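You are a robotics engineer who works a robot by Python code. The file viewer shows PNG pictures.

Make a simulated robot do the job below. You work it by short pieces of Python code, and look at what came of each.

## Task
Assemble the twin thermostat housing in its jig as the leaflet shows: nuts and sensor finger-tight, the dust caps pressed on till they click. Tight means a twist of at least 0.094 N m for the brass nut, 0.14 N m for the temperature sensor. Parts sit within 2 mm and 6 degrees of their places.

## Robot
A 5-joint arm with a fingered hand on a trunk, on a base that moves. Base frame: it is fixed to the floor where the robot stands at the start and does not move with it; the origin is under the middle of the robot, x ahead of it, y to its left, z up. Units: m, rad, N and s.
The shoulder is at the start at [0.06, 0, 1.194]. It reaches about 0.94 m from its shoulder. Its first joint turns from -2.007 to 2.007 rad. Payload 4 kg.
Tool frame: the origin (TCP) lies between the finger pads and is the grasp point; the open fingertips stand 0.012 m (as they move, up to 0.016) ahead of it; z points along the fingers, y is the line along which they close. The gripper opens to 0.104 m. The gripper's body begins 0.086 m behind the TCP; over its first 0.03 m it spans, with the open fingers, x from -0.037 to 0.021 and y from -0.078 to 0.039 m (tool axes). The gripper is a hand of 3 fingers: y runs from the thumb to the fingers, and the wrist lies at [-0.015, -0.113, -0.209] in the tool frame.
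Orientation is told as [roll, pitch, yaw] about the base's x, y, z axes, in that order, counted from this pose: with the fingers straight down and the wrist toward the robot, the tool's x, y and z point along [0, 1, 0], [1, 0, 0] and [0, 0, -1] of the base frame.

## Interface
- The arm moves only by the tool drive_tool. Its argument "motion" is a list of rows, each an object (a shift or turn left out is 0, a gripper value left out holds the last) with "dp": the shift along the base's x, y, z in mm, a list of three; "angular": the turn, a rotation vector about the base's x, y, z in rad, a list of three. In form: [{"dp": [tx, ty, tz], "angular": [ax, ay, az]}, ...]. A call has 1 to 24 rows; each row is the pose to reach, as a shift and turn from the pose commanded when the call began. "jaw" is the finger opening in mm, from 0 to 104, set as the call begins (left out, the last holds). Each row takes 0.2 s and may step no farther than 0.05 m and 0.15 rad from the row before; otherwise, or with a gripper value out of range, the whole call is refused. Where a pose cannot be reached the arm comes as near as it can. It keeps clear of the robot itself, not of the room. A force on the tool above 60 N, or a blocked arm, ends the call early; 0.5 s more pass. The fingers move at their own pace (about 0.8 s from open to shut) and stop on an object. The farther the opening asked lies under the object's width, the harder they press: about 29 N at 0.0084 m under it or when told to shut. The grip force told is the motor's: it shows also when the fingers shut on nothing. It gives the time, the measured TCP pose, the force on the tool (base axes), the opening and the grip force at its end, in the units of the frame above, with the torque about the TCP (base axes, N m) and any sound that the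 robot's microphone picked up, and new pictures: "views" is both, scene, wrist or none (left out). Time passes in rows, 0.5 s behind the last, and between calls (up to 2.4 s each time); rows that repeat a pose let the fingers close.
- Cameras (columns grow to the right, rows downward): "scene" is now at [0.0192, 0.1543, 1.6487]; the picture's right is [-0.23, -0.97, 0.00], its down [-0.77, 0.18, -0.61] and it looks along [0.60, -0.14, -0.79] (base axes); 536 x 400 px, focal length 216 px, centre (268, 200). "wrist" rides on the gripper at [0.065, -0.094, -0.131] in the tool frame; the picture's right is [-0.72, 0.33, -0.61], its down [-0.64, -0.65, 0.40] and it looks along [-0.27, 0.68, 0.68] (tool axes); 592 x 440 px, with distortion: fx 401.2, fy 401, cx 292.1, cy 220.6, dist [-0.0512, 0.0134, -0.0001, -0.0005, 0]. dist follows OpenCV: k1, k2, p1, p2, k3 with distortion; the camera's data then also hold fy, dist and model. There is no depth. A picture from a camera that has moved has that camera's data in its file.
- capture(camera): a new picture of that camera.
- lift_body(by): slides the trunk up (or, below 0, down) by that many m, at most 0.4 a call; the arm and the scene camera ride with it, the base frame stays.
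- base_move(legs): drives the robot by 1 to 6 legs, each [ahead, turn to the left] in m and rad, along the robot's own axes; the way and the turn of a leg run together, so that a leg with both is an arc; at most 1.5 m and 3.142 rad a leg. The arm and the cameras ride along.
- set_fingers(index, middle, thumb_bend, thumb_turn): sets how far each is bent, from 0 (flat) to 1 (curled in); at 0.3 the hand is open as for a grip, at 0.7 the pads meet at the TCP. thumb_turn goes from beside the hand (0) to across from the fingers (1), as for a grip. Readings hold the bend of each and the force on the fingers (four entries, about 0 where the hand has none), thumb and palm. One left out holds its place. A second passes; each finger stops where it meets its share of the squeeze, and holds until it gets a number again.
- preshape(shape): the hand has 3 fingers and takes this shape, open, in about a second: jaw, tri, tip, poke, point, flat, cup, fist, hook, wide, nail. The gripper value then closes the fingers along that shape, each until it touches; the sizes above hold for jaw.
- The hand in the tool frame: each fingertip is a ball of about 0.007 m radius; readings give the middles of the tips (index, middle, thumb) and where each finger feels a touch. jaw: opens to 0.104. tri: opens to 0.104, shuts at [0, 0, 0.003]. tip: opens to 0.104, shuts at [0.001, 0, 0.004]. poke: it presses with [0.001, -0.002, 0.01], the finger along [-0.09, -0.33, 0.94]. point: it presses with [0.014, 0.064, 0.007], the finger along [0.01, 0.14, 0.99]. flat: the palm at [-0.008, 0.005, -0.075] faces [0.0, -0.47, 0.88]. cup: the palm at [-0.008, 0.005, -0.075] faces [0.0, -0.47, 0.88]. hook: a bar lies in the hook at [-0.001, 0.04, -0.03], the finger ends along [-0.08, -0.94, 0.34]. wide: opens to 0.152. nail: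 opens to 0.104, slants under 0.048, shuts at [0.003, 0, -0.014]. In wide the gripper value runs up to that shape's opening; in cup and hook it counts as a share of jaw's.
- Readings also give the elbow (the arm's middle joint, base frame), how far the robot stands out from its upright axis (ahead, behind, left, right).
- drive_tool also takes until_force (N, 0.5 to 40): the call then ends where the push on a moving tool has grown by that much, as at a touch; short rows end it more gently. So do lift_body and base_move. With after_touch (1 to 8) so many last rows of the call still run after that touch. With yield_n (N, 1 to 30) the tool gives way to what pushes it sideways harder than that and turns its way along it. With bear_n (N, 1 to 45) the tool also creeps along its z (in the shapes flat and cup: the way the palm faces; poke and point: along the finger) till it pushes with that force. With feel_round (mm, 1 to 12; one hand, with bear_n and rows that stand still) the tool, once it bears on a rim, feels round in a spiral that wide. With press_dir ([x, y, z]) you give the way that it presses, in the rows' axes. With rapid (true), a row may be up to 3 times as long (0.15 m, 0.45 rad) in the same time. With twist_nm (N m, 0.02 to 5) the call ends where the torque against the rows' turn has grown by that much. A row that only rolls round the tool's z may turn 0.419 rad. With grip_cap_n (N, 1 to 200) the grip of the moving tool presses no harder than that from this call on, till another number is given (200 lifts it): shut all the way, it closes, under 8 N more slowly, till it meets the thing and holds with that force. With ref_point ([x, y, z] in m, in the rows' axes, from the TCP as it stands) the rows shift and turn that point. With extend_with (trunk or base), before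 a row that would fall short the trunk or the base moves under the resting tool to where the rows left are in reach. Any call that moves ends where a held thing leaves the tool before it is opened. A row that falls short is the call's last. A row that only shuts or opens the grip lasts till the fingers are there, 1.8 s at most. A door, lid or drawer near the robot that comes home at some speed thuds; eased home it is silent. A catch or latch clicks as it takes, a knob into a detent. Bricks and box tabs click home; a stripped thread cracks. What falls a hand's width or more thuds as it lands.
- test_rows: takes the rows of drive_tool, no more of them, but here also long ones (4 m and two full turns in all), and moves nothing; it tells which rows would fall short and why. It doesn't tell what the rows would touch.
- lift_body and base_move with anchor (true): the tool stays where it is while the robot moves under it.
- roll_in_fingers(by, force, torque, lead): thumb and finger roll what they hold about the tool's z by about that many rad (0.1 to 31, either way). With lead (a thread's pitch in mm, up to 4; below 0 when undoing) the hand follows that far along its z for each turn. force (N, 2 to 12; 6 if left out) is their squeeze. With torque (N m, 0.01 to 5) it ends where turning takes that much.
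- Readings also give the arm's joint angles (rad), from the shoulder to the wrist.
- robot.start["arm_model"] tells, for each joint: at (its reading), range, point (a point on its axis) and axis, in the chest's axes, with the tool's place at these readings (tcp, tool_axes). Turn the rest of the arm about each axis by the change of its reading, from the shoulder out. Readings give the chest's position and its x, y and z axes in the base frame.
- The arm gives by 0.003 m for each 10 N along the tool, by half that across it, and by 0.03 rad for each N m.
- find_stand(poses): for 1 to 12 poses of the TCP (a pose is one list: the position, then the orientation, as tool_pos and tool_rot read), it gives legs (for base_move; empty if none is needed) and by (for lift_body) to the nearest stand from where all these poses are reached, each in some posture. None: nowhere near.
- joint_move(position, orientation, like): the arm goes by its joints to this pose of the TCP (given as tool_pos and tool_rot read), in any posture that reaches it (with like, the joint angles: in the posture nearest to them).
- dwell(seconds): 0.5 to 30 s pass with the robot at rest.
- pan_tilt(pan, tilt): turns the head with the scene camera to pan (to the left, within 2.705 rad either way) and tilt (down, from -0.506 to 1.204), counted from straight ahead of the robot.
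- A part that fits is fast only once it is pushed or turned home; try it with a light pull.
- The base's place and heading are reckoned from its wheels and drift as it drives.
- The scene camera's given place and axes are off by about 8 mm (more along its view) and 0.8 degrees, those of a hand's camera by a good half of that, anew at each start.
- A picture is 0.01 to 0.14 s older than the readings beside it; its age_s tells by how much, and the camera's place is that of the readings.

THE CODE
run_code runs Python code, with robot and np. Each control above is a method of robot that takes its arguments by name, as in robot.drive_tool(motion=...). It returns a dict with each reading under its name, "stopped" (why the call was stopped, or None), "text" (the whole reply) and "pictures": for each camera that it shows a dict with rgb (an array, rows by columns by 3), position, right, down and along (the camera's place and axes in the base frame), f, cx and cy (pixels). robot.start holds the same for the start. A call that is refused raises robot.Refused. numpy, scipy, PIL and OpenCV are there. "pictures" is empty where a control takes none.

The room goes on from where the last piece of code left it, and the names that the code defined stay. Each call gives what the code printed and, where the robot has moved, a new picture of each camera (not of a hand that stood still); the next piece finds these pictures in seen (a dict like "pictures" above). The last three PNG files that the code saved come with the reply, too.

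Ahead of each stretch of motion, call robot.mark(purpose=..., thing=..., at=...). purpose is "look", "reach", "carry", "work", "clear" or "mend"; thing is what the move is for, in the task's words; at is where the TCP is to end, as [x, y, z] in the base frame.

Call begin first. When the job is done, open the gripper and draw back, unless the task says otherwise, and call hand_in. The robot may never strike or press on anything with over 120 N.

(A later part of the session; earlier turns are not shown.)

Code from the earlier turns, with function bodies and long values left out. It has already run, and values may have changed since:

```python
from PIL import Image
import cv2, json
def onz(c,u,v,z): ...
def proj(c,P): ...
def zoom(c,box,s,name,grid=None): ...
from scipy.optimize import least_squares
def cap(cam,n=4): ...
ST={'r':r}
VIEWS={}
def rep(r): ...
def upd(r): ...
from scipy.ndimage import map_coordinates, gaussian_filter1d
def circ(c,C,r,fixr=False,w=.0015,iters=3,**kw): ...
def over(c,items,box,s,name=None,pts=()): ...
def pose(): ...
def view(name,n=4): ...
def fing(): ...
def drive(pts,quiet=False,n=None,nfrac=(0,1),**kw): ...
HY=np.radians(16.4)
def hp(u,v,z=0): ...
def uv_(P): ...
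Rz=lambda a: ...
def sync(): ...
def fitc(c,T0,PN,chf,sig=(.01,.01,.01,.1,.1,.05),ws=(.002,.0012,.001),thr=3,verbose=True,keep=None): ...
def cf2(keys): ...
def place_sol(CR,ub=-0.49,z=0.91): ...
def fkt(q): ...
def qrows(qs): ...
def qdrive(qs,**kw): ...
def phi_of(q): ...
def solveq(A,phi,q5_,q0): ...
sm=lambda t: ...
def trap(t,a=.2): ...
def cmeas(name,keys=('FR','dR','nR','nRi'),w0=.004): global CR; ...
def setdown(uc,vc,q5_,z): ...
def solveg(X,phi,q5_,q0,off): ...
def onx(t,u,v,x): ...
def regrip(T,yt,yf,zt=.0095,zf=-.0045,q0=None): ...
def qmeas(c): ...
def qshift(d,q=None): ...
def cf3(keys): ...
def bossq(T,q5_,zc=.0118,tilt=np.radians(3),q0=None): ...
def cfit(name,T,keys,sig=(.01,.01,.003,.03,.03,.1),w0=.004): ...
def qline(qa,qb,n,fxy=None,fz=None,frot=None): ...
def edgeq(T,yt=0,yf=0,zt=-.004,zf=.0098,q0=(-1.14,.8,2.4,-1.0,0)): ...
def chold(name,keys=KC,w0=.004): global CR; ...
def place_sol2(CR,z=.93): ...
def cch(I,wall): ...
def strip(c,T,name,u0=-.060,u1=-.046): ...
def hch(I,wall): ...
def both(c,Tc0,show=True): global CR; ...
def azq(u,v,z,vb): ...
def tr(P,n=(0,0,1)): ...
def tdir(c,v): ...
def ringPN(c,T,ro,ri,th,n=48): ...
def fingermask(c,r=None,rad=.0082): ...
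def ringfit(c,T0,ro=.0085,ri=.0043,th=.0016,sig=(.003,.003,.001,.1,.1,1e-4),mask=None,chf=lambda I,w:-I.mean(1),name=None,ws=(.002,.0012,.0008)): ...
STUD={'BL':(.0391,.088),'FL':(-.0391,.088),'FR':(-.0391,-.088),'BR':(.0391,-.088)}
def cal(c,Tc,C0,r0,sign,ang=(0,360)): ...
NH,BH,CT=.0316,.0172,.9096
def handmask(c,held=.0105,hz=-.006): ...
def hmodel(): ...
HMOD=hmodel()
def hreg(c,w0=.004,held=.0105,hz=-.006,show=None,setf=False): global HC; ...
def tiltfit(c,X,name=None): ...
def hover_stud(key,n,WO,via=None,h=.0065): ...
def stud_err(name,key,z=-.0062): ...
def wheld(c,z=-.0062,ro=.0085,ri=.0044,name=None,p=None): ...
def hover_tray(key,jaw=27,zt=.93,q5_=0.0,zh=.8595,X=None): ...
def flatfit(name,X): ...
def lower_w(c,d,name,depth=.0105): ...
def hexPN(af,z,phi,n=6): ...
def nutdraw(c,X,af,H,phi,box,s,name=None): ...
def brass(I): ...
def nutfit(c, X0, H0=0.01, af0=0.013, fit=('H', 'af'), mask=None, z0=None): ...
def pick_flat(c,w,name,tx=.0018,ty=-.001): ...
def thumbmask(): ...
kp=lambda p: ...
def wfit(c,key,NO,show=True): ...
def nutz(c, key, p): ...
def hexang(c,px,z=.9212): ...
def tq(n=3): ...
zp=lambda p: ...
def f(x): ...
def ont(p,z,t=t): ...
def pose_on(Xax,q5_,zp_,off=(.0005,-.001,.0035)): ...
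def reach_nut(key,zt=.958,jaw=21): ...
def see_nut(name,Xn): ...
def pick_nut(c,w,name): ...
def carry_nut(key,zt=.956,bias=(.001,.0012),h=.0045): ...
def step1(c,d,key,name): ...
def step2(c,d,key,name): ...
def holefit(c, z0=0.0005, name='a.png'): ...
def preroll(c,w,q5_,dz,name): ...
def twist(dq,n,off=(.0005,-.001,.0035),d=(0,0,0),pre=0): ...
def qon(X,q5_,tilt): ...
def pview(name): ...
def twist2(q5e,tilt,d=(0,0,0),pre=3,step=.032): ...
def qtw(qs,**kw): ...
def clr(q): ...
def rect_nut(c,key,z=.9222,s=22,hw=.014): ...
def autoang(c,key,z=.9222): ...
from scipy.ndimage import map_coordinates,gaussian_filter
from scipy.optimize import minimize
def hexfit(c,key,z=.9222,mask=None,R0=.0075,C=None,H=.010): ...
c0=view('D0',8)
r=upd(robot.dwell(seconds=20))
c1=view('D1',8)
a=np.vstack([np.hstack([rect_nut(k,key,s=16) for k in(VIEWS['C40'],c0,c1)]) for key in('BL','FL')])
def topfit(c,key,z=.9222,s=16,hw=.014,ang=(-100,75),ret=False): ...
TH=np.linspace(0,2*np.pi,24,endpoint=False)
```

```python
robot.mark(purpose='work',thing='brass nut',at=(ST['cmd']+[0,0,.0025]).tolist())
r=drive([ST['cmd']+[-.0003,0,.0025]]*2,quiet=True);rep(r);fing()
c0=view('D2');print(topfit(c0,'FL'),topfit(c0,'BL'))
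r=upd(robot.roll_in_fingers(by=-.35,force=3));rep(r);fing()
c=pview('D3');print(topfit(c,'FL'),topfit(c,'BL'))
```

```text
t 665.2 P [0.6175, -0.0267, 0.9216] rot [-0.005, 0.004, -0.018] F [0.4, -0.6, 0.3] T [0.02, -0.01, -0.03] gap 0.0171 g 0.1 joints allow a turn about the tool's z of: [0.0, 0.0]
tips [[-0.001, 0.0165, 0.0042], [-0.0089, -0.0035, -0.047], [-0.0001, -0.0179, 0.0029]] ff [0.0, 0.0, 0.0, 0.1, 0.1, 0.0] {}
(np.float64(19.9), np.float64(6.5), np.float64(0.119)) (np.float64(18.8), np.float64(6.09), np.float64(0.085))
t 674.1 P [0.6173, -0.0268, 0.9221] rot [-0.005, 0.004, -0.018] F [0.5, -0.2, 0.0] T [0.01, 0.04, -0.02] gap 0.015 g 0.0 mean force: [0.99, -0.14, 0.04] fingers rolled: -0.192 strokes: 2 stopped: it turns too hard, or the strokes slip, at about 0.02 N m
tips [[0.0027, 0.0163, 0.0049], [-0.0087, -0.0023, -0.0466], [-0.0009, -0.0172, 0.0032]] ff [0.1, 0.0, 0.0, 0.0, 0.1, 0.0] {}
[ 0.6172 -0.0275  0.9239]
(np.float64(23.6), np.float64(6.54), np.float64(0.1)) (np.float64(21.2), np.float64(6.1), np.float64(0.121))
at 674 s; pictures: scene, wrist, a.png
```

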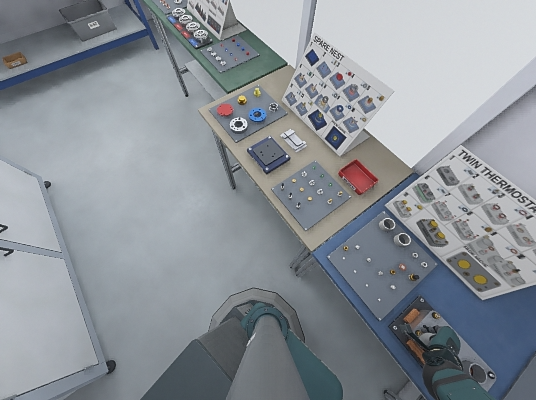

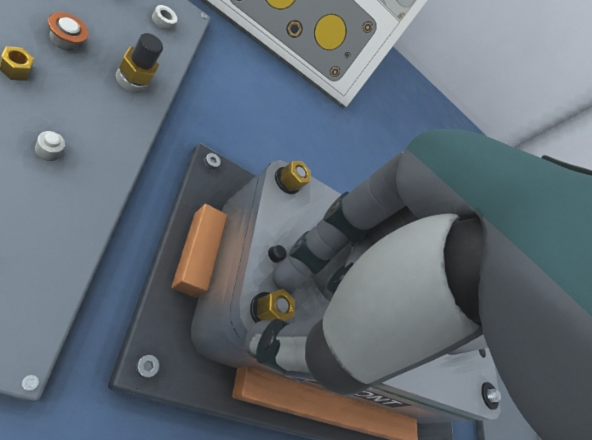

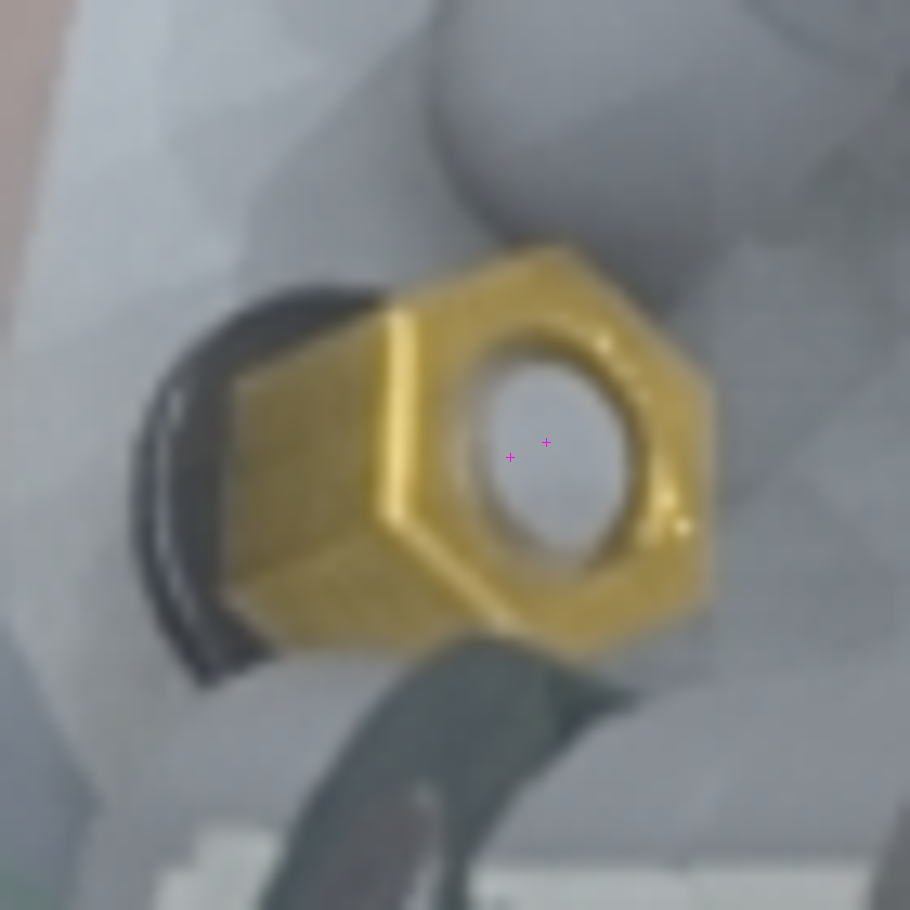

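```python
r=upd(robot.roll_in_fingers(by=1.5,force=12));rep(r);fing()
c0=view('D4',6);print(topfit(c0,'FL'),topfit(c0,'BL'))
r=upd(robot.dwell(seconds=20));rep(r)
c1=view('D5',6);print(topfit(c1,'FL'),topfit(c1,'BL'))
a=np.vstack([np.hstack([rect_nut(k,key,s=16) for k in(VIEWS['D3'],c0,c1)]) for key in('BL','FL')]);Image.fromarray(a).save('a.png')
```

```text
t 681.3 P [0.6175, -0.0272, 0.9219] rot [-0.006, 0.003, -0.02] F [0.7, 0.2, -0.2] T [-0.02, -0.01, -0.02] gap 0.0168 g 0.1 mean force: [1.11, -0.27, 0.12] fingers rolled: 0.785 strokes: 2 stopped: it turns too hard, or the strokes slip, at about 0.20 N m
tips [[-0.0001, 0.016, 0.004], [-0.0083, -0.0031, -0.0512], [-0.0007, -0.0169, 0.0028]] ff [0.0, 0.1, 0.0, 0.0, 0.1, 0.0] {}
(np.float64(16.0), np.float64(6.71), np.float64(0.102)) (np.float64(21.5), np.float64(6.12), np.float64(0.064))
t 701.3 P [0.6174, -0.0269, 0.9219] rot [-0.004, 0.004, -0.019] F [0.0, 0.1, 0.0] T [0.02, 0.0, 0.02] gap 0.0167 g 0.0 mean force: [0.01, 0.02, 0.03]
(np.float64(15.9), np.float64(6.63), np.float64(0.122)) (np.float64(23.1), np.float64(6.32), np.float64(0.147))
at 701 s; pictures: scene, wrist, a.png
```

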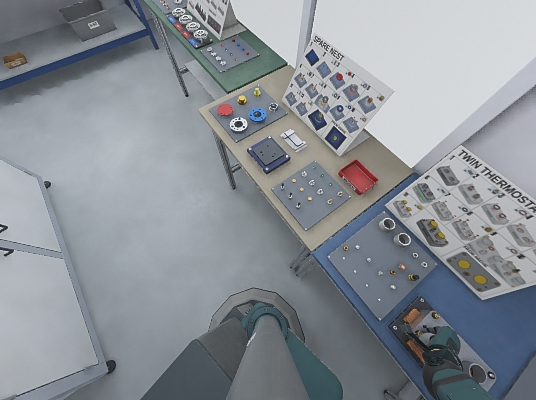

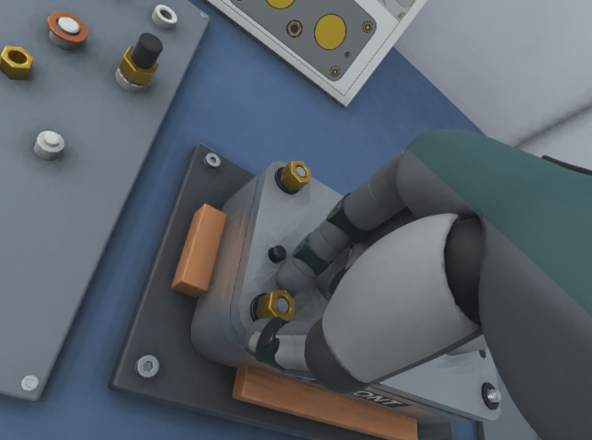

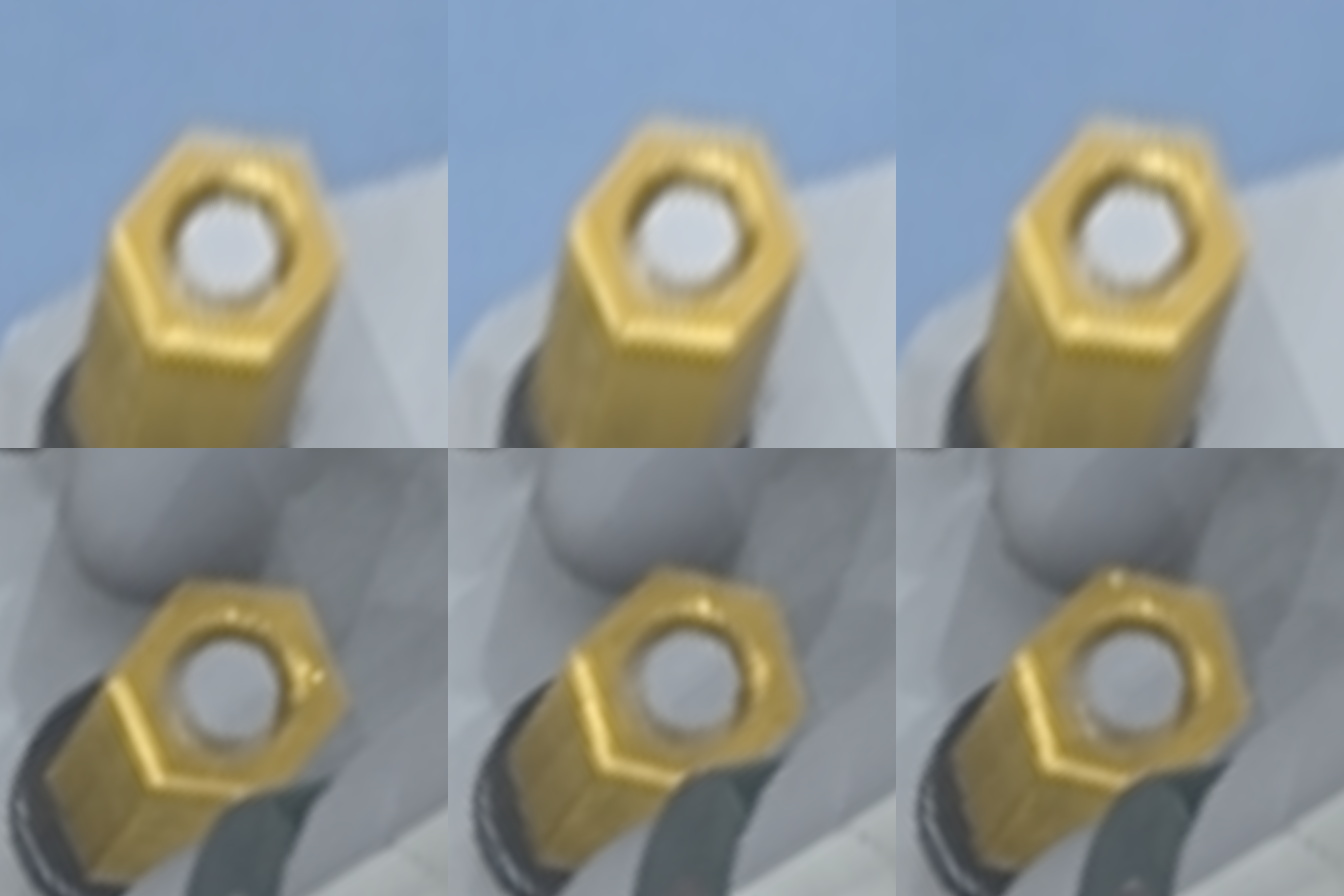

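```python
print(ST['cmd'],pose()[0]);sync();ST['cmd']=ST['cmd']-[0,0,.0008];ST['n']=np.array([0,0,1.])
Xn=reach_nut('nA',zt=.96)
c,X,w=see_nut('C41',Xn)
```

```text
[ 0.6178 -0.0283  0.9231] [ 0.618  -0.0282  0.9235]
t 704.8 P [0.5641, 0.265, 0.8849] rot [-0.004, 0.005, 0.562] F [0.0, -0.8, -1.2] T [0.01, 0.02, -0.01] gap 0.0198 g 0.1 joints allow a turn about the tool's z of: [0.0, 0.0]
   fused [0.565  0.2645 0.8858] err [-0.7  1.3  0.3]
tips [[-0.0005, 0.0168, 0.0046], [-0.0091, -0.003, -0.0481], [-0.0005, -0.0189, 0.0028]] ff [0.1, 0.1, 0.1, 0.0, 0.0, 0.0] {}
[-0.0164  0.3861  0.858 ] flat 47.7 tool yaw 32.2 0.0097 0.0128 in tool [ 0.0038 -0.0023  0.0279]
at 705 s; pictures: scene, wrist, a.png
```

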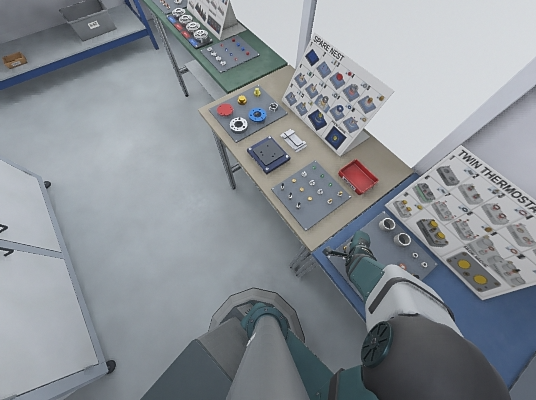

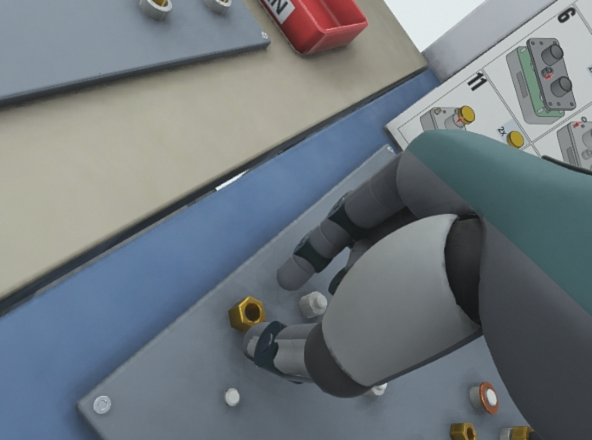

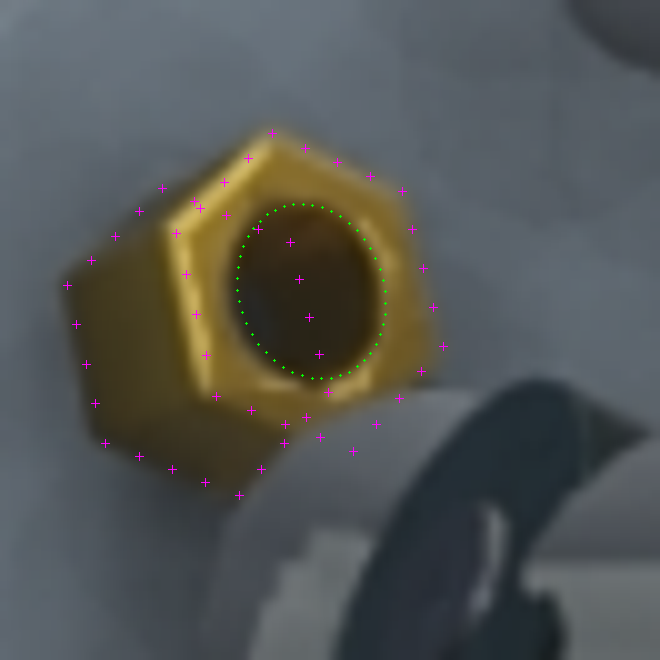

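```python
c1,c2=pick_nut(c,w+[.0002,0,0],'C42')
```

```text
t 706.5 P [0.5624, 0.2657, 0.8709] rot [0.0, 0.002, 0.564] F [0.1, 0.6, 0.6] T [0.04, 0.02, 0.04] gap 0.0203 g 0.1 touch: [[0.0032, 0.0194, 0.0128], -, -] joints allow a turn about the tool's z of: [0.0, 0.0] stopped in row 4: the force on the tool changed by as much as was asked; the commanded pose now lies on the row's line, as far along as the tool got
tips [[-0.0005, 0.0168, 0.0046], [-0.0091, -0.003, -0.0481], [-0.0005, -0.0189, 0.0028]] ff [0.5, 0.0, 0.0, 0.1, 0.0, 0.0] {'touch': [[0.0032, 0.0194, 0.0128], None, None]}
t 708.1 P [0.562, 0.2671, 0.8716] rot [-0.002, 0.002, 0.564] F [-1.1, 0.6, 1.8] T [0.01, -0.02, 0.01] gap 0.0065 g 6.1 mean force: [0.2, 0.18, 0.76] touch: [[0.0008, 0.0064, 0.005], -, [0.0014, -0.0077, 0.0029]] joints allow a turn about the tool's z of: [0.0, 0.0]
tips [[0.001, 0.0097, 0.0038], [-0.0087, -0.003, -0.0548], [0.0001, -0.0127, 0.0033]] ff [6.5, 0.0, 0.0, 0.0, 6.0, 0.0] {'touch': [[0.0008, 0.0064, 0.005], None, [0.0014, -0.0077, 0.0029]]}
t 709.1 P [0.5621, 0.2663, 0.8889] rot [-0.001, 0.002, 0.563] F [0.1, -0.3, -0.9] T [-0.03, 0.01, 0.0] gap 0.0065 g 6.2 touch: [[-0.0004, 0.0062, 0.0043], -, [0.0004, -0.0081, 0.0035]] joints allow a turn about the tool's z of: [0.0, 0.0]
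tips [[0.0008, 0.0097, 0.0044], [-0.0093, -0.0033, -0.059], [0.0001, -0.0127, 0.0033]] ff [5.6, 0.0, 0.1, 0.0, 5.6, 0.0] {'touch': [[-0.0004, 0.0062, 0.0043], None, [0.0004, -0.0081, 0.0035]]}
at 709 s; pictures: scene, wrist, a.png
```

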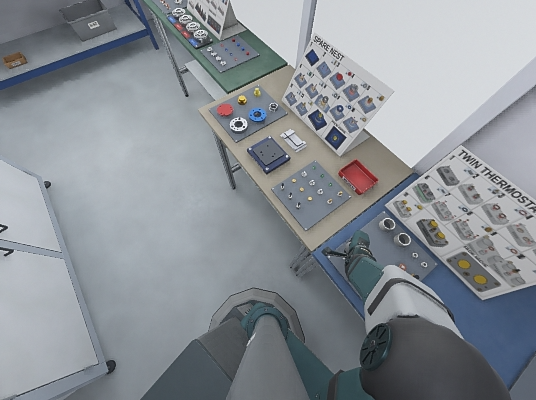

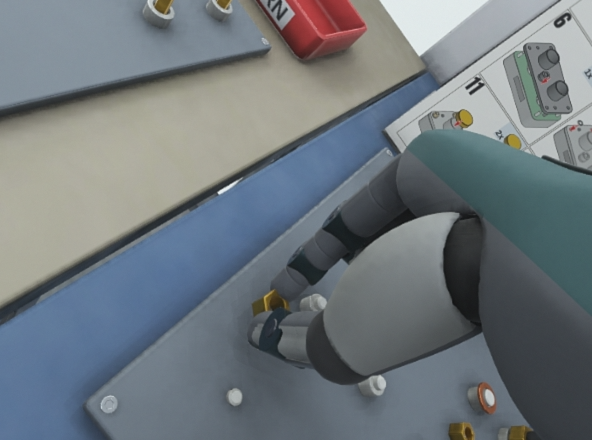

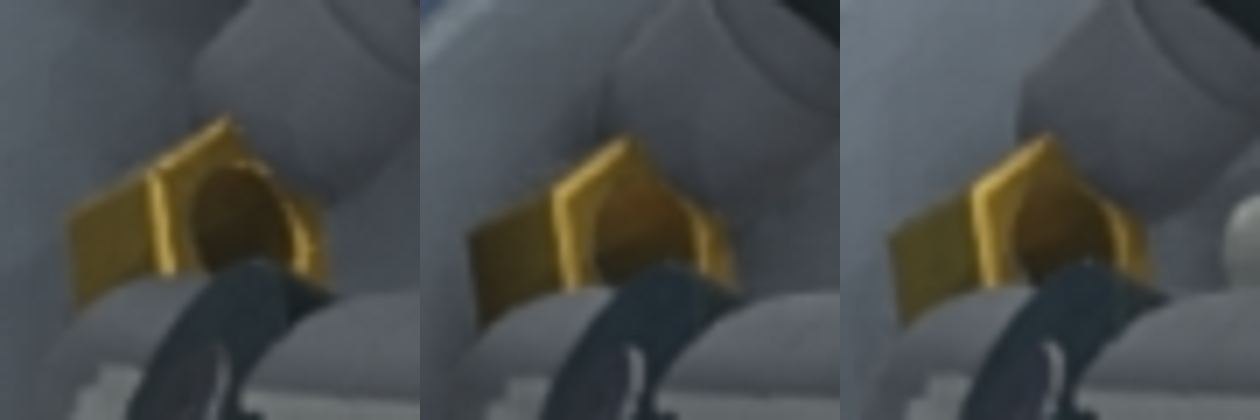

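```python
NO=np.array([.0010,-.0015,.0136])
carry_nut('FR',zt=.964,bias=(0,.0005))
c=view('C43');d=wfit(c,'FR',NO)
a=np.hstack([over(k,[],(245,270,305,330),9) for k in(c2,c)]);Image.fromarray(a).save('b.png')
```

```text
t 713.5 P [0.6639, -0.1994, 0.9359] rot [-0.004, 0.005, -0.326] F [-0.1, -0.6, -0.6] T [0.0, 0.0, -0.01] gap 0.0079 g 5.8 touch: [[-0.0002, 0.0058, 0.0037], -, [0.0008, -0.0078, 0.0027]] joints allow a turn about the tool's z of: [0.0, 0.0]
   fused [ 0.6643 -0.2004  0.9377] err [-0.8 -2.2 -0.6]
tips [[0.0008, 0.0097, 0.0044], [-0.009, -0.0022, -0.0594], [0.0001, -0.0127, 0.0033]] ff [5.8, 0.1, 0.1, 0.0, 5.9, 0.0] {'touch': [[-0.0002, 0.0058, 0.0037], None, [0.0008, -0.0078, 0.0027]]}
fitc [ 1.54 -2.93  0.  ] [ 0. -0. -0.] 22 med px 0.083
FR [-0.0384 -0.0912  0.9104] stud-nut [ 2.66 -1.26 -3.81]
at 714 s; pictures: scene, wrist, a.png, b.png
```

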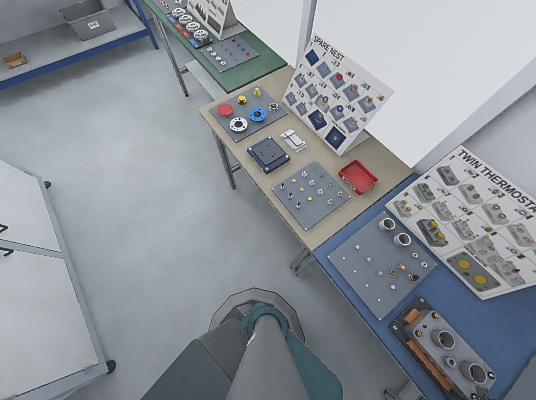

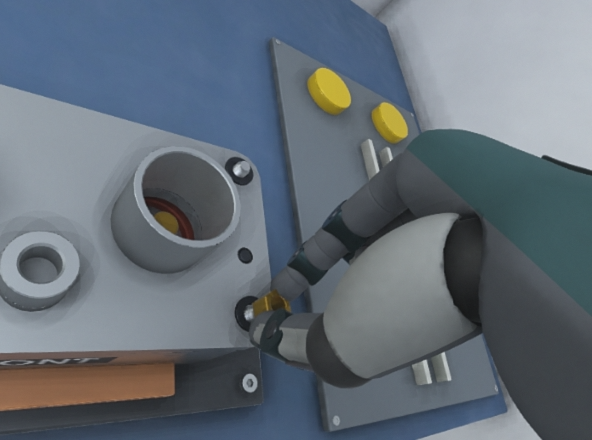

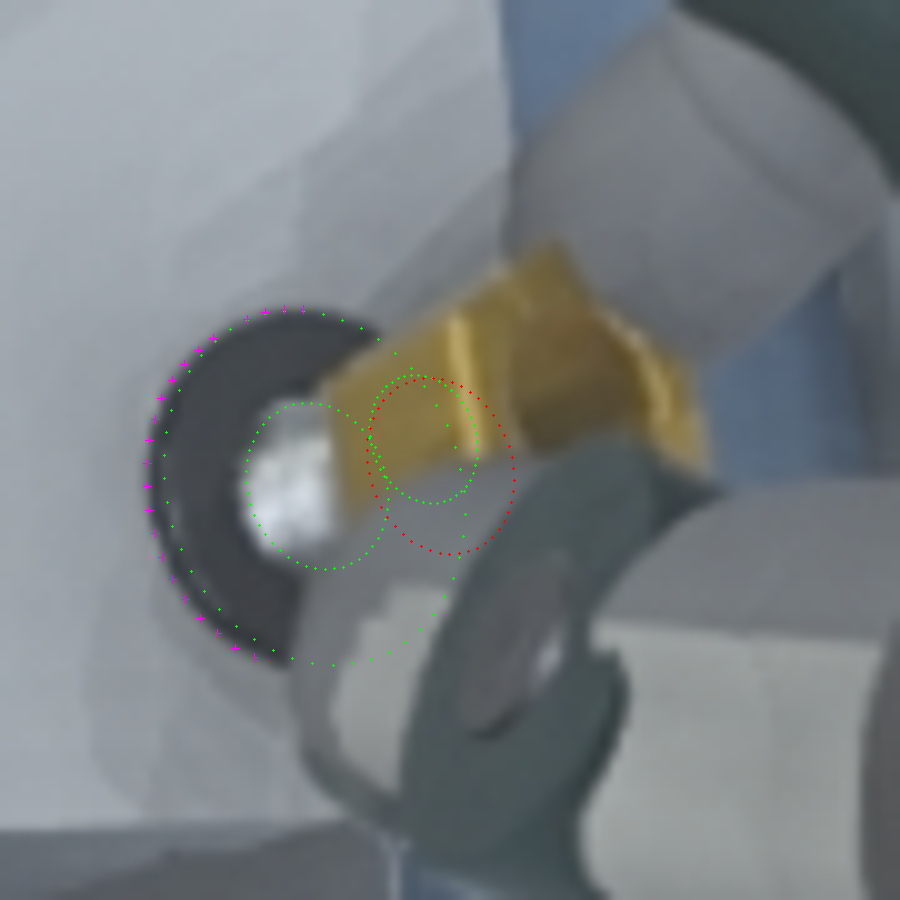

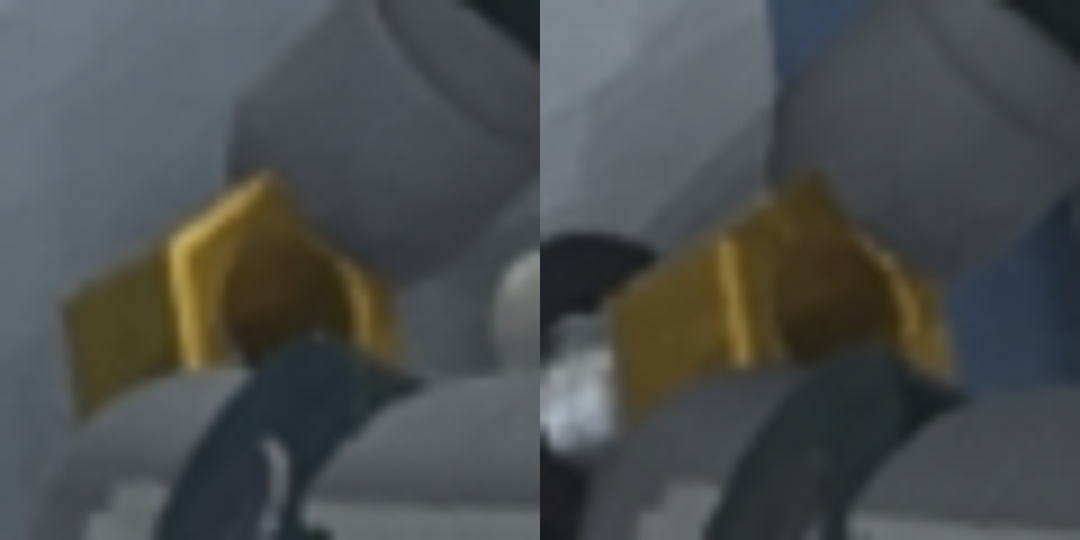

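```python
T=hreg(c,held=.011,hz=.007,show=(0,100,330,400));print(uv_(T[0]))
def reg3(c,feats,show=None):
    # feats: (u,v,z,r,sign) circles; returns per-feature centres on their planes and a best common 3D shift
    obs=[]
    for u,v,z,r_,sg in feats:
        C,rr,m,E=circ(c,hp(u,v,z-.9)+sh0,r_,w=.0015,sign=sg);obs.append((hp(u,v,z-.9),proj(c,C)[0]));print((u,v),uv_(C),round(rr,4),round(m,2),len(E))
    return obs
sh0=np.array([.0015,-.0029,0])
obs=reg3(c,[(0,-.046,.9412,.019,1),(-.028,0,.9268,.0061,1),(-.028,0,.9268,.011,-1)])
```

```text
fitc [-2.13  0.01  3.12] [-0.31 -0.2   0.65] 165 med px 0.335
[-0.0021  0.0006  0.9127]
(0, -0.046) [ 0.0006 -0.0468  0.9412] 0.0197 0.07 72
(-0.028, 0) [-0.0293 -0.      0.9268] 0.0065 0.08 72
(-0.028, 0) [-0.0289 -0.0001  0.9268] 0.0114 0.08 66
at 714 s; pictures: a.png
```

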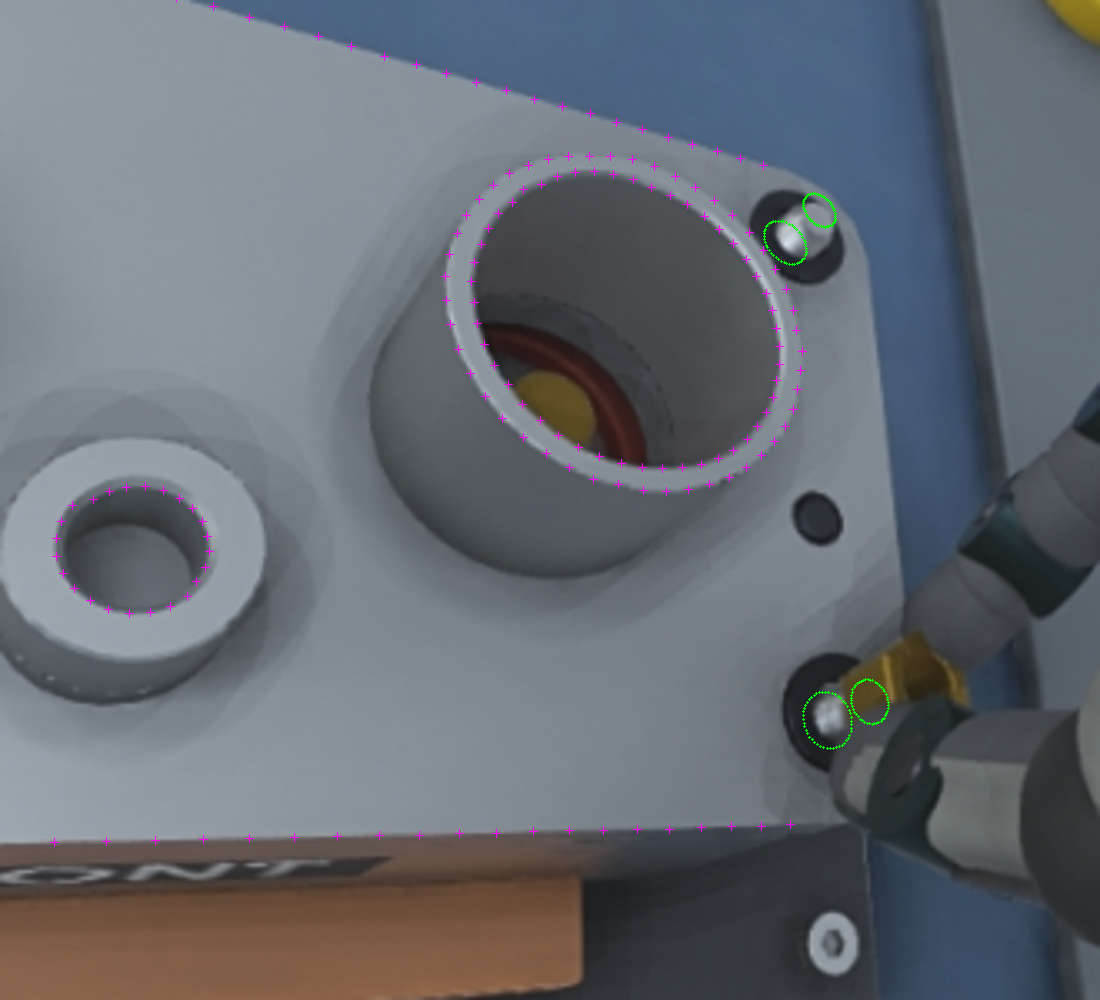

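```python
C,rr,m,E=circ(c,onz(c,250,383,.8635),.00507,w=.002,sign=-1);print('RF screw',uv_(C),rr,m,len(E))
for k,v in VIEWS.items():
    try:
        p=proj(v,hp(-.028,0,.0268))[0]
        if 40<p[0]<260 and 60<p[1]<400 and v['r']['clock']>290:
            C,rr,m,E=circ(v,hp(-.028,0,.0268),.011,w=.002,sign=-1);C2,r2,m2,E2=circ(v,hp(0,-.046,.0412),.019,w=.002,sign=1)
            print(k,v['r']['clock'],'P',uv_(v['P']),v['r']['tool_pos'][2],'boss',uv_(C),round(rr,4),round(m,2),'neck',uv_(C2),round(r2,4),round(m2,2))
    except Exception as e: pass
zoom(c,(0,320,300,440),4,'a.png')
cs=cap('scene');zoom(cs,(380,290,536,400),7,'b.png')
```

```text
RF screw [-0.0663 -0.1181  0.8635] 0.005031429530713304 0.04099238552224402 72
B10 339.5 P [-0.0395 -0.0899  0.9182] 0.9174 boss [-0.0277  0.0007  0.9268] 0.0114 0.08 neck [ 0.0001 -0.0456  0.9412] 0.0191 0.06
B11 340.8 P [-0.0408 -0.0896  0.9149] 0.9149 boss [-0.028   0.0004  0.9268] 0.0114 0.08 neck [-0.0003 -0.0458  0.9412] 0.019 0.07
B12 340.8 P [-0.0408 -0.0896  0.9149] 0.9149 boss [-0.028   0.0004  0.9268] 0.0114 0.08 neck [-0.0003 -0.0458  0.9412] 0.019 0.07
B13 342.2 P [-0.0388 -0.09    0.9084] 0.9076 boss [-0.0273  0.0004  0.9268] 0.0114 0.07 neck [ 0.0004 -0.0459  0.9412] 0.0191 0.06
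B14 343.9 P [-0.0396 -0.091   0.9282] 0.9282 boss [-0.0271 -0.0002  0.9268] 0.0114 0.06 neck [ 0.0007 -0.0466  0.9412] 0.0191 0.08
C43 713.5 P [-0.0399 -0.091   0.9376] 0.9359 boss [-0.0289 -0.0001  0.9268] 0.0114 0.08 neck [ 0.0006 -0.0468  0.9412] 0.0197 0.08
at 714 s; pictures: a.png, b.png
```

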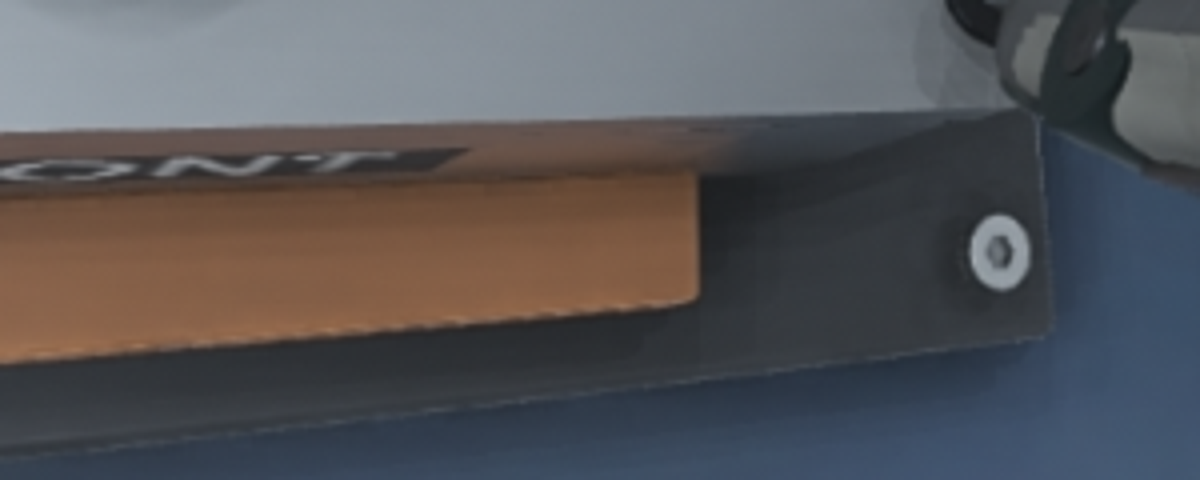

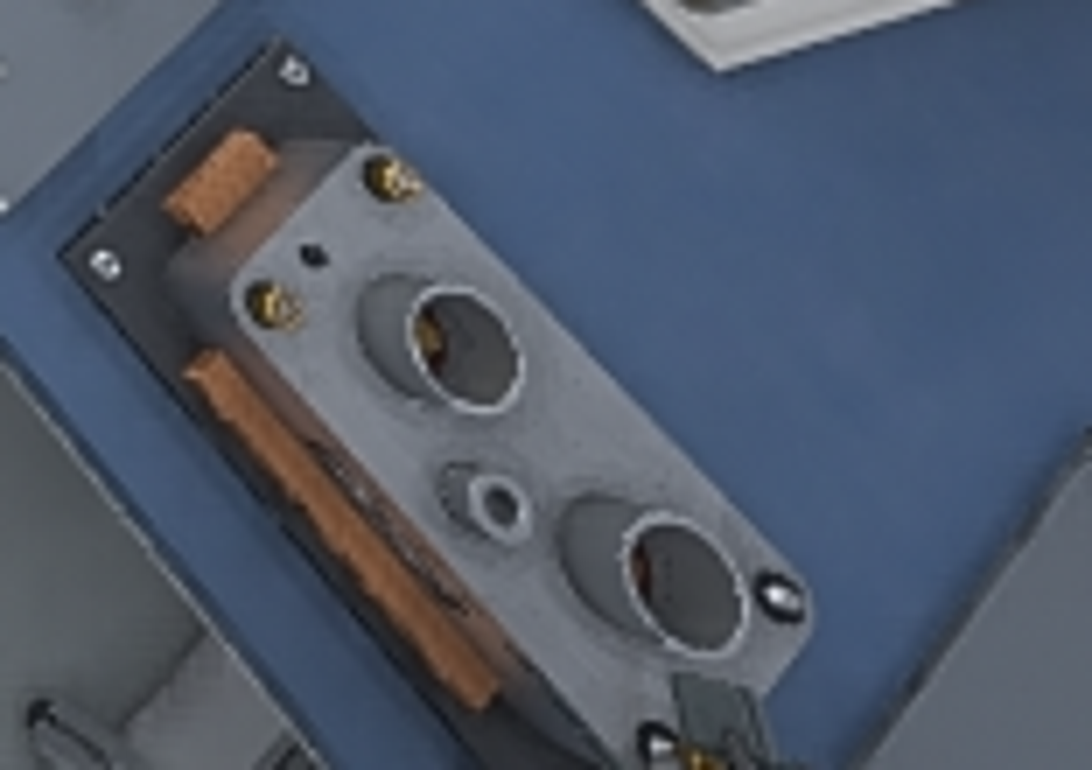

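```python
def cpose(c,held=.011,hz=.007,w0=.004,T0=None):
    m=handmask(c,held,hz)
    T,E=fitc(c,T0 or (hp(0,0,CT-.9),Rz(HY)),HMOD,cch,sig=(.005,.005,.01,.05,.05,.02),ws=(w0,.002,.0012,.0008,.0008),thr=3,keep=lambda p:not m[int(round(p[1])),int(round(p[0]))])
    print({k:uv_(T[0]+T[1]@[*s,0]) for k,s in STUD.items()});return T,E
T,E=cpose(c);Tb,Eb=cpose(VIEWS['B14'],hz=-.006)
ims=[]
for k in(VIEWS['B14'],c):
    g=dict(k);g['rgb']=255*np.clip(k['rgb']/200,0,1)**.7;p=proj(k,hp(.012,-.088,.012))[0];ims.append(over(g,[],(int(p[0]-45),int(p[1]-85),int(p[0]+45),int(p[1]+105)),5))
Image.fromarray(np.hstack(ims)).save('a.png')
```

```text
fitc [-1.55 -0.62  2.09] [-1.66 -0.66  0.19] 180 med px 0.195
{'BL': array([0.0371, 0.0879, 0.9091]), 'FL': array([-0.0411,  0.0876,  0.9088]), 'FR': array([-0.0405, -0.0883,  0.9143]), 'BR': array([ 0.0377, -0.088 ,  0.9145])}
fitc [ 0.58 -0.16  0.86] [-0.02 -0.15 -0.33] 181 med px 0.199
{'BL': array([0.0401, 0.0875, 0.9105]), 'FL': array([-0.0381,  0.0879,  0.9103]), 'FR': array([-0.0391, -0.0881,  0.9105]), 'BR': array([ 0.0391, -0.0885,  0.9106])}
at 714 s; pictures: a.png
```

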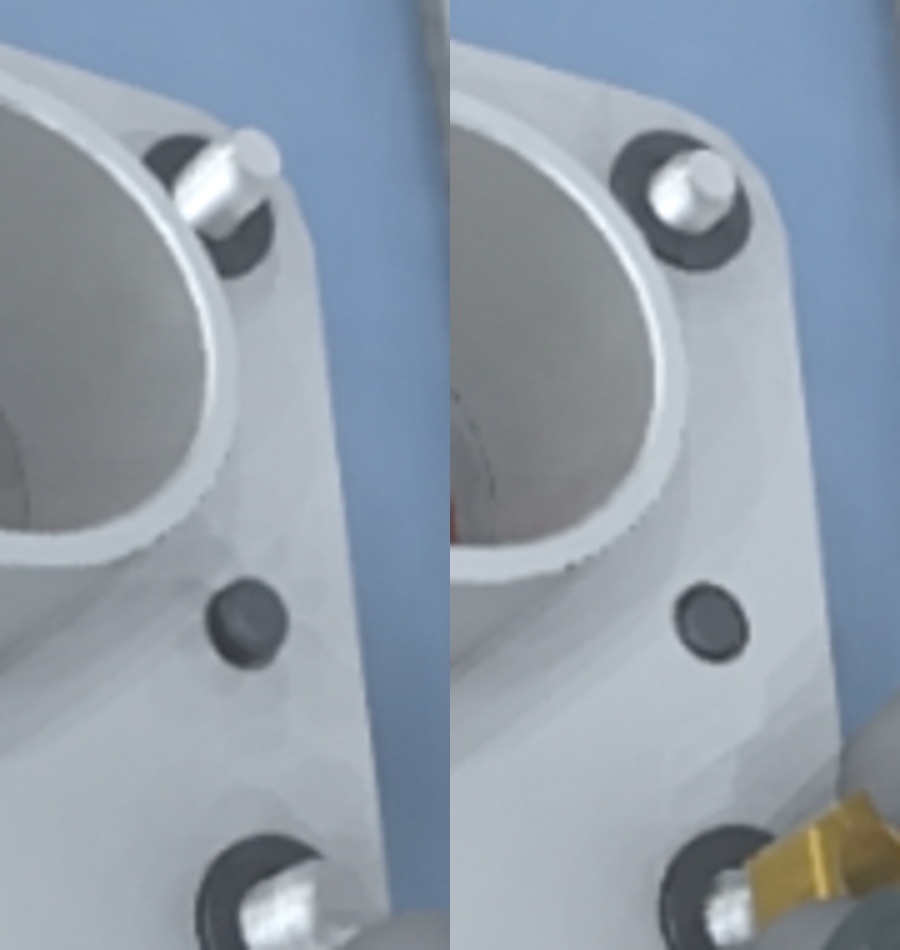

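```python
def wfit(c,key,NO,show=True,cz=CT):
    m_=handmask(c,.0085,.009);kp=lambda p:not m_[int(round(p[1])),int(round(p[0]))]
    T0=(hp(*STUD[key],cz-.9+.0008),np.eye(3))
    PN=ringPN(c,T0,.0085,.0043,.0016);sel=np.linalg.norm(PN[0][:,:2],axis=1)>.007
    Tw,E=fitc(c,T0,(PN[0][sel],PN[1][sel]),lambda I,w:-I.mean(1),sig=(.004,.004,1e-5,1e-4,1e-4,1e-4),ws=(.003,.002,.0012,.0008),thr=2,keep=kp)
    d=np.r_[Tw[0][:2],.9202]-(c['P']+c['R']@NO);print(key,uv_(Tw[0]),'stud-nut',(d*1000).round(2))
    if show:
        g=dict(c);g['rgb']=255*np.clip(c['rgb']/220,0,1)**.7
        over(g,[(np.r_[Tw[0][:2],z_],r_) for z_,r_ in((.9211,.003),(cz+0.0016,.004),(cz+.0016,.0085))]+[(c['P']+c['R']@NO,.004,(255,0,0))],(220,265,310,355),10,'a.png',pts=E)
    return d
d=wfit(c,'FR',NO,cz=.9143)
C,rr,m,E=circ(c,onz(c,243.7,168.3,.9211),.003,w=.0008,sign=1);print(uv_(onz(c,243.7,168.3,.9211)))
T0=(hp(*STUD['BR'],.0145+.0008),np.eye(3));Tw=ringfit(c,T0,.0085,.0044,sig=(.004,.004,1e-5,1e-4,1e-4,1e-4),name='b.png');print(uv_(Tw[0]))
```

```text
fitc [-0.44 -0.56 -0.  ] [-0.  0. -0.] 22 med px 0.074
FR [-0.0397 -0.0884  0.9151] stud-nut [ 0.68  1.12 -3.81]
[ 0.0363 -0.0875  0.9211]
fitc [-0.59 -0.44 -0.  ] [-0.  0.  0.] 85 med px 0.267
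[ 0.0384 -0.0883  0.9153]
at 714 s; pictures: a.png, b.png
```

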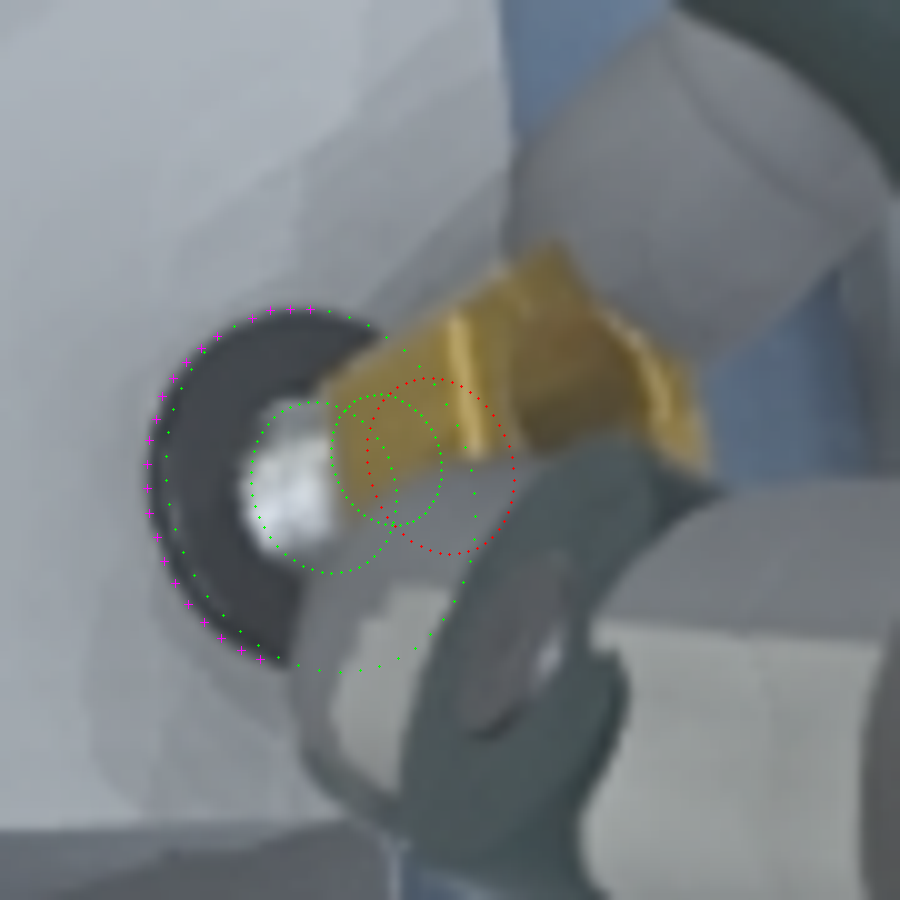

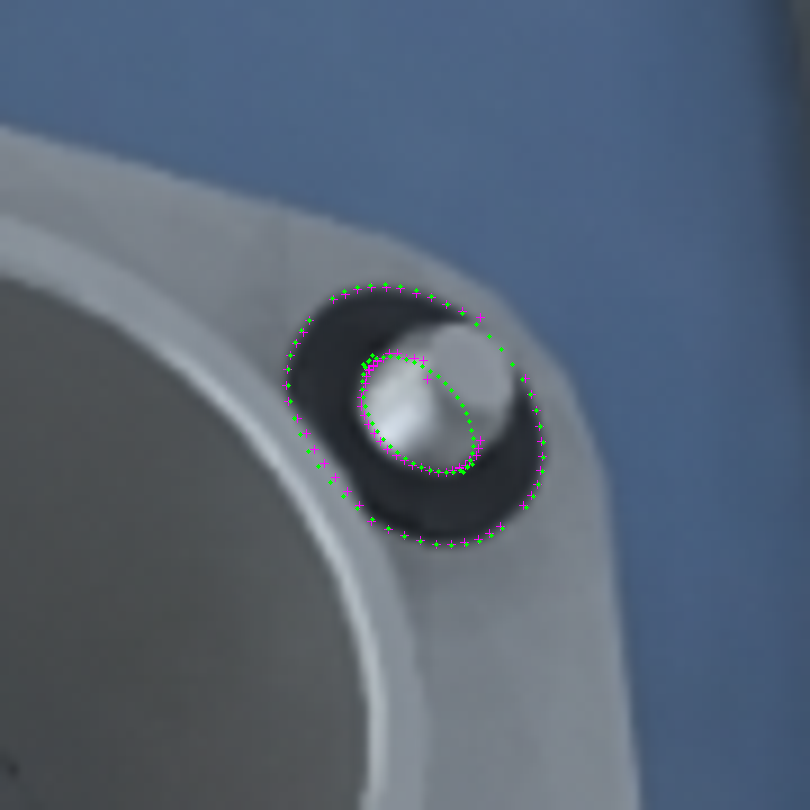

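```python
NO=np.array([.0007,-.0014,.0136])
a=ST['cmd']+[.0007,.0014,0]
r=drive([a+[0,0,-.0006],a+[0,0,-.0014]],quiet=True);rep(r)
c=view('C44');T,E=cpose(c);cz=(T[0]+T[1]@[*STUD['FR'],0])[2];d=wfit(c,'FR',NO,cz=cz)
```

```text
t 714.0 P [0.6652, -0.1975, 0.938] rot [-0.002, 0.005, -0.325] F [0.4, -0.7, -0.3] T [-0.03, -0.03, 0.0] gap 0.0079 g 6.0 touch: [[-0.0006, 0.006, 0.0032], -, [0.0006, -0.0067, 0.0036]] joints allow a turn about the tool's z of: [0.0, 0.0]
fitc [-0.78 -0.23  3.19] [-1.58 -0.63  0.16] 179 med px 0.195
{'BL': array([0.038 , 0.0881, 0.9103]), 'FL': array([-0.0402,  0.0878,  0.9101]), 'FR': array([-0.0397, -0.0881,  0.9153]), 'BR': array([ 0.0385, -0.0879,  0.9155])}
fitc [ 0.29 -0.13 -0.  ] [-0.  0. -0.] 18 med px 0.101
FR [-0.0389 -0.0882  0.9161] stud-nut [ 0.4  -0.09 -4.25]
at 714 s; pictures: scene, wrist, a.png
```

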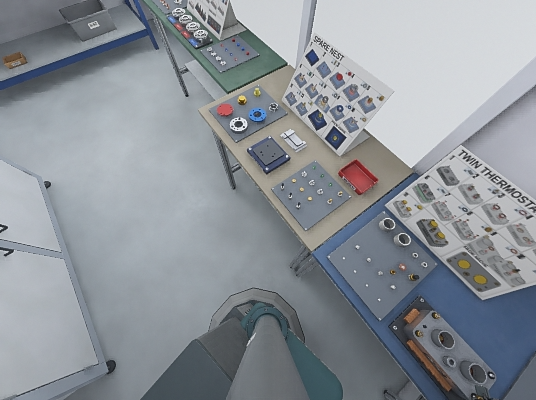

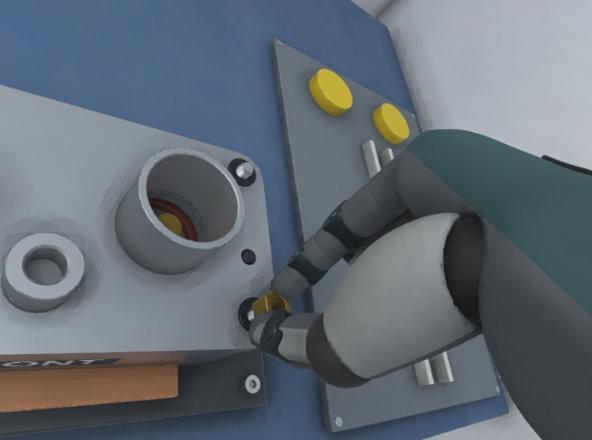

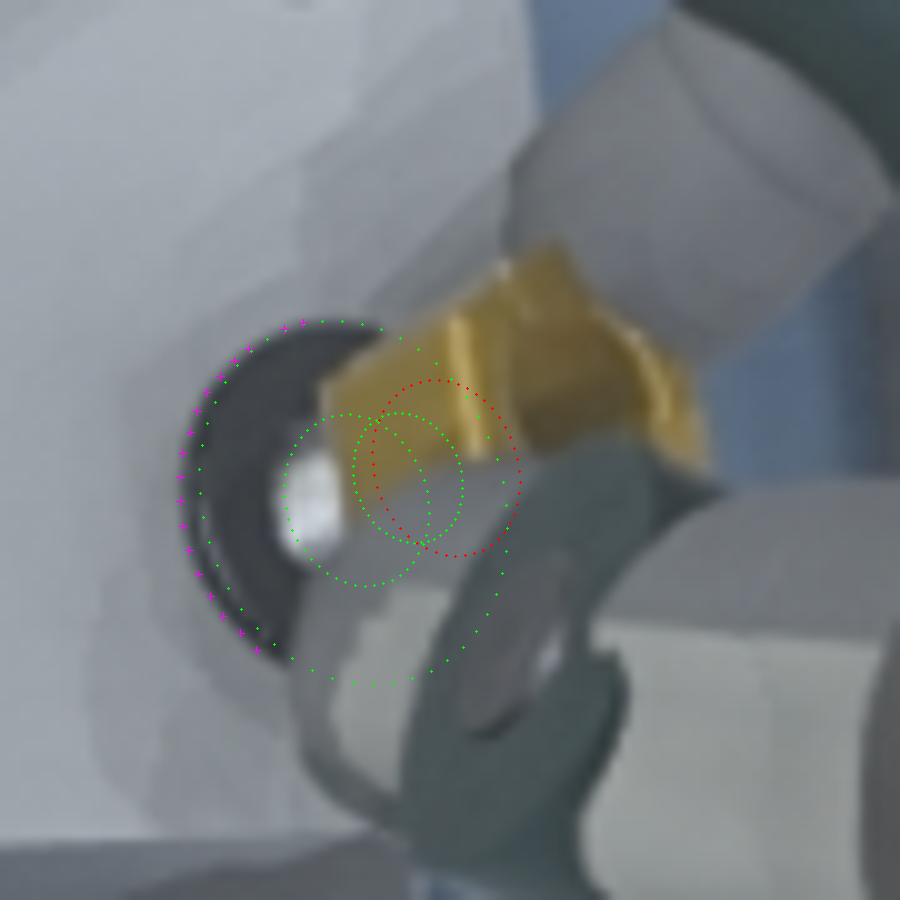

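```python
a=ST['cmd']+[.0003,-.0001,0]
r=drive([a+[0,0,-z] for z in np.linspace(.001,.0085,7)],until_force=2.5,quiet=True);rep(r);fing()
c=view('C45');print(c['P']);T,E=cpose(c);holefit(c)
```

```text
t 716.0 P [0.6656, -0.1962, 0.9306] rot [-0.002, 0.005, -0.325] F [1.1, -0.3, 0.5] T [0.01, 0.03, -0.02] gap 0.0077 g 5.4 touch: [[0.0008, 0.0047, 0.0025], -, [-0.0003, -0.0085, 0.0032]] joints allow a turn about the tool's z of: [0.0, 0.0] stopped in row 7: the force on the tool changed by as much as was asked; the commanded pose now lies on the row's line, as far along as the tool got
tips [[0.0011, 0.0072, 0.0031], [-0.009, -0.0022, -0.0594], [0.0001, -0.0104, 0.0021]] ff [4.0, 0.0, 0.0, 0.0, 3.7, 0.0] {'touch': [[0.0008, 0.0047, 0.0025], None, [-0.0003, -0.0085, 0.0032]]}
[ 0.666  -0.198   0.9316]
fitc [-0.87  0.29  0.68] [-1.39 -0.49  0.24] 173 med px 0.195
{'BL': array([0.038 , 0.0886, 0.9081]), 'FL': array([-0.0402,  0.0883,  0.9079]), 'FR': array([-0.0395, -0.0876,  0.9125]), 'BR': array([ 0.0387, -0.0873,  0.9126])}
at 718 s; pictures: scene, wrist, a.png
```

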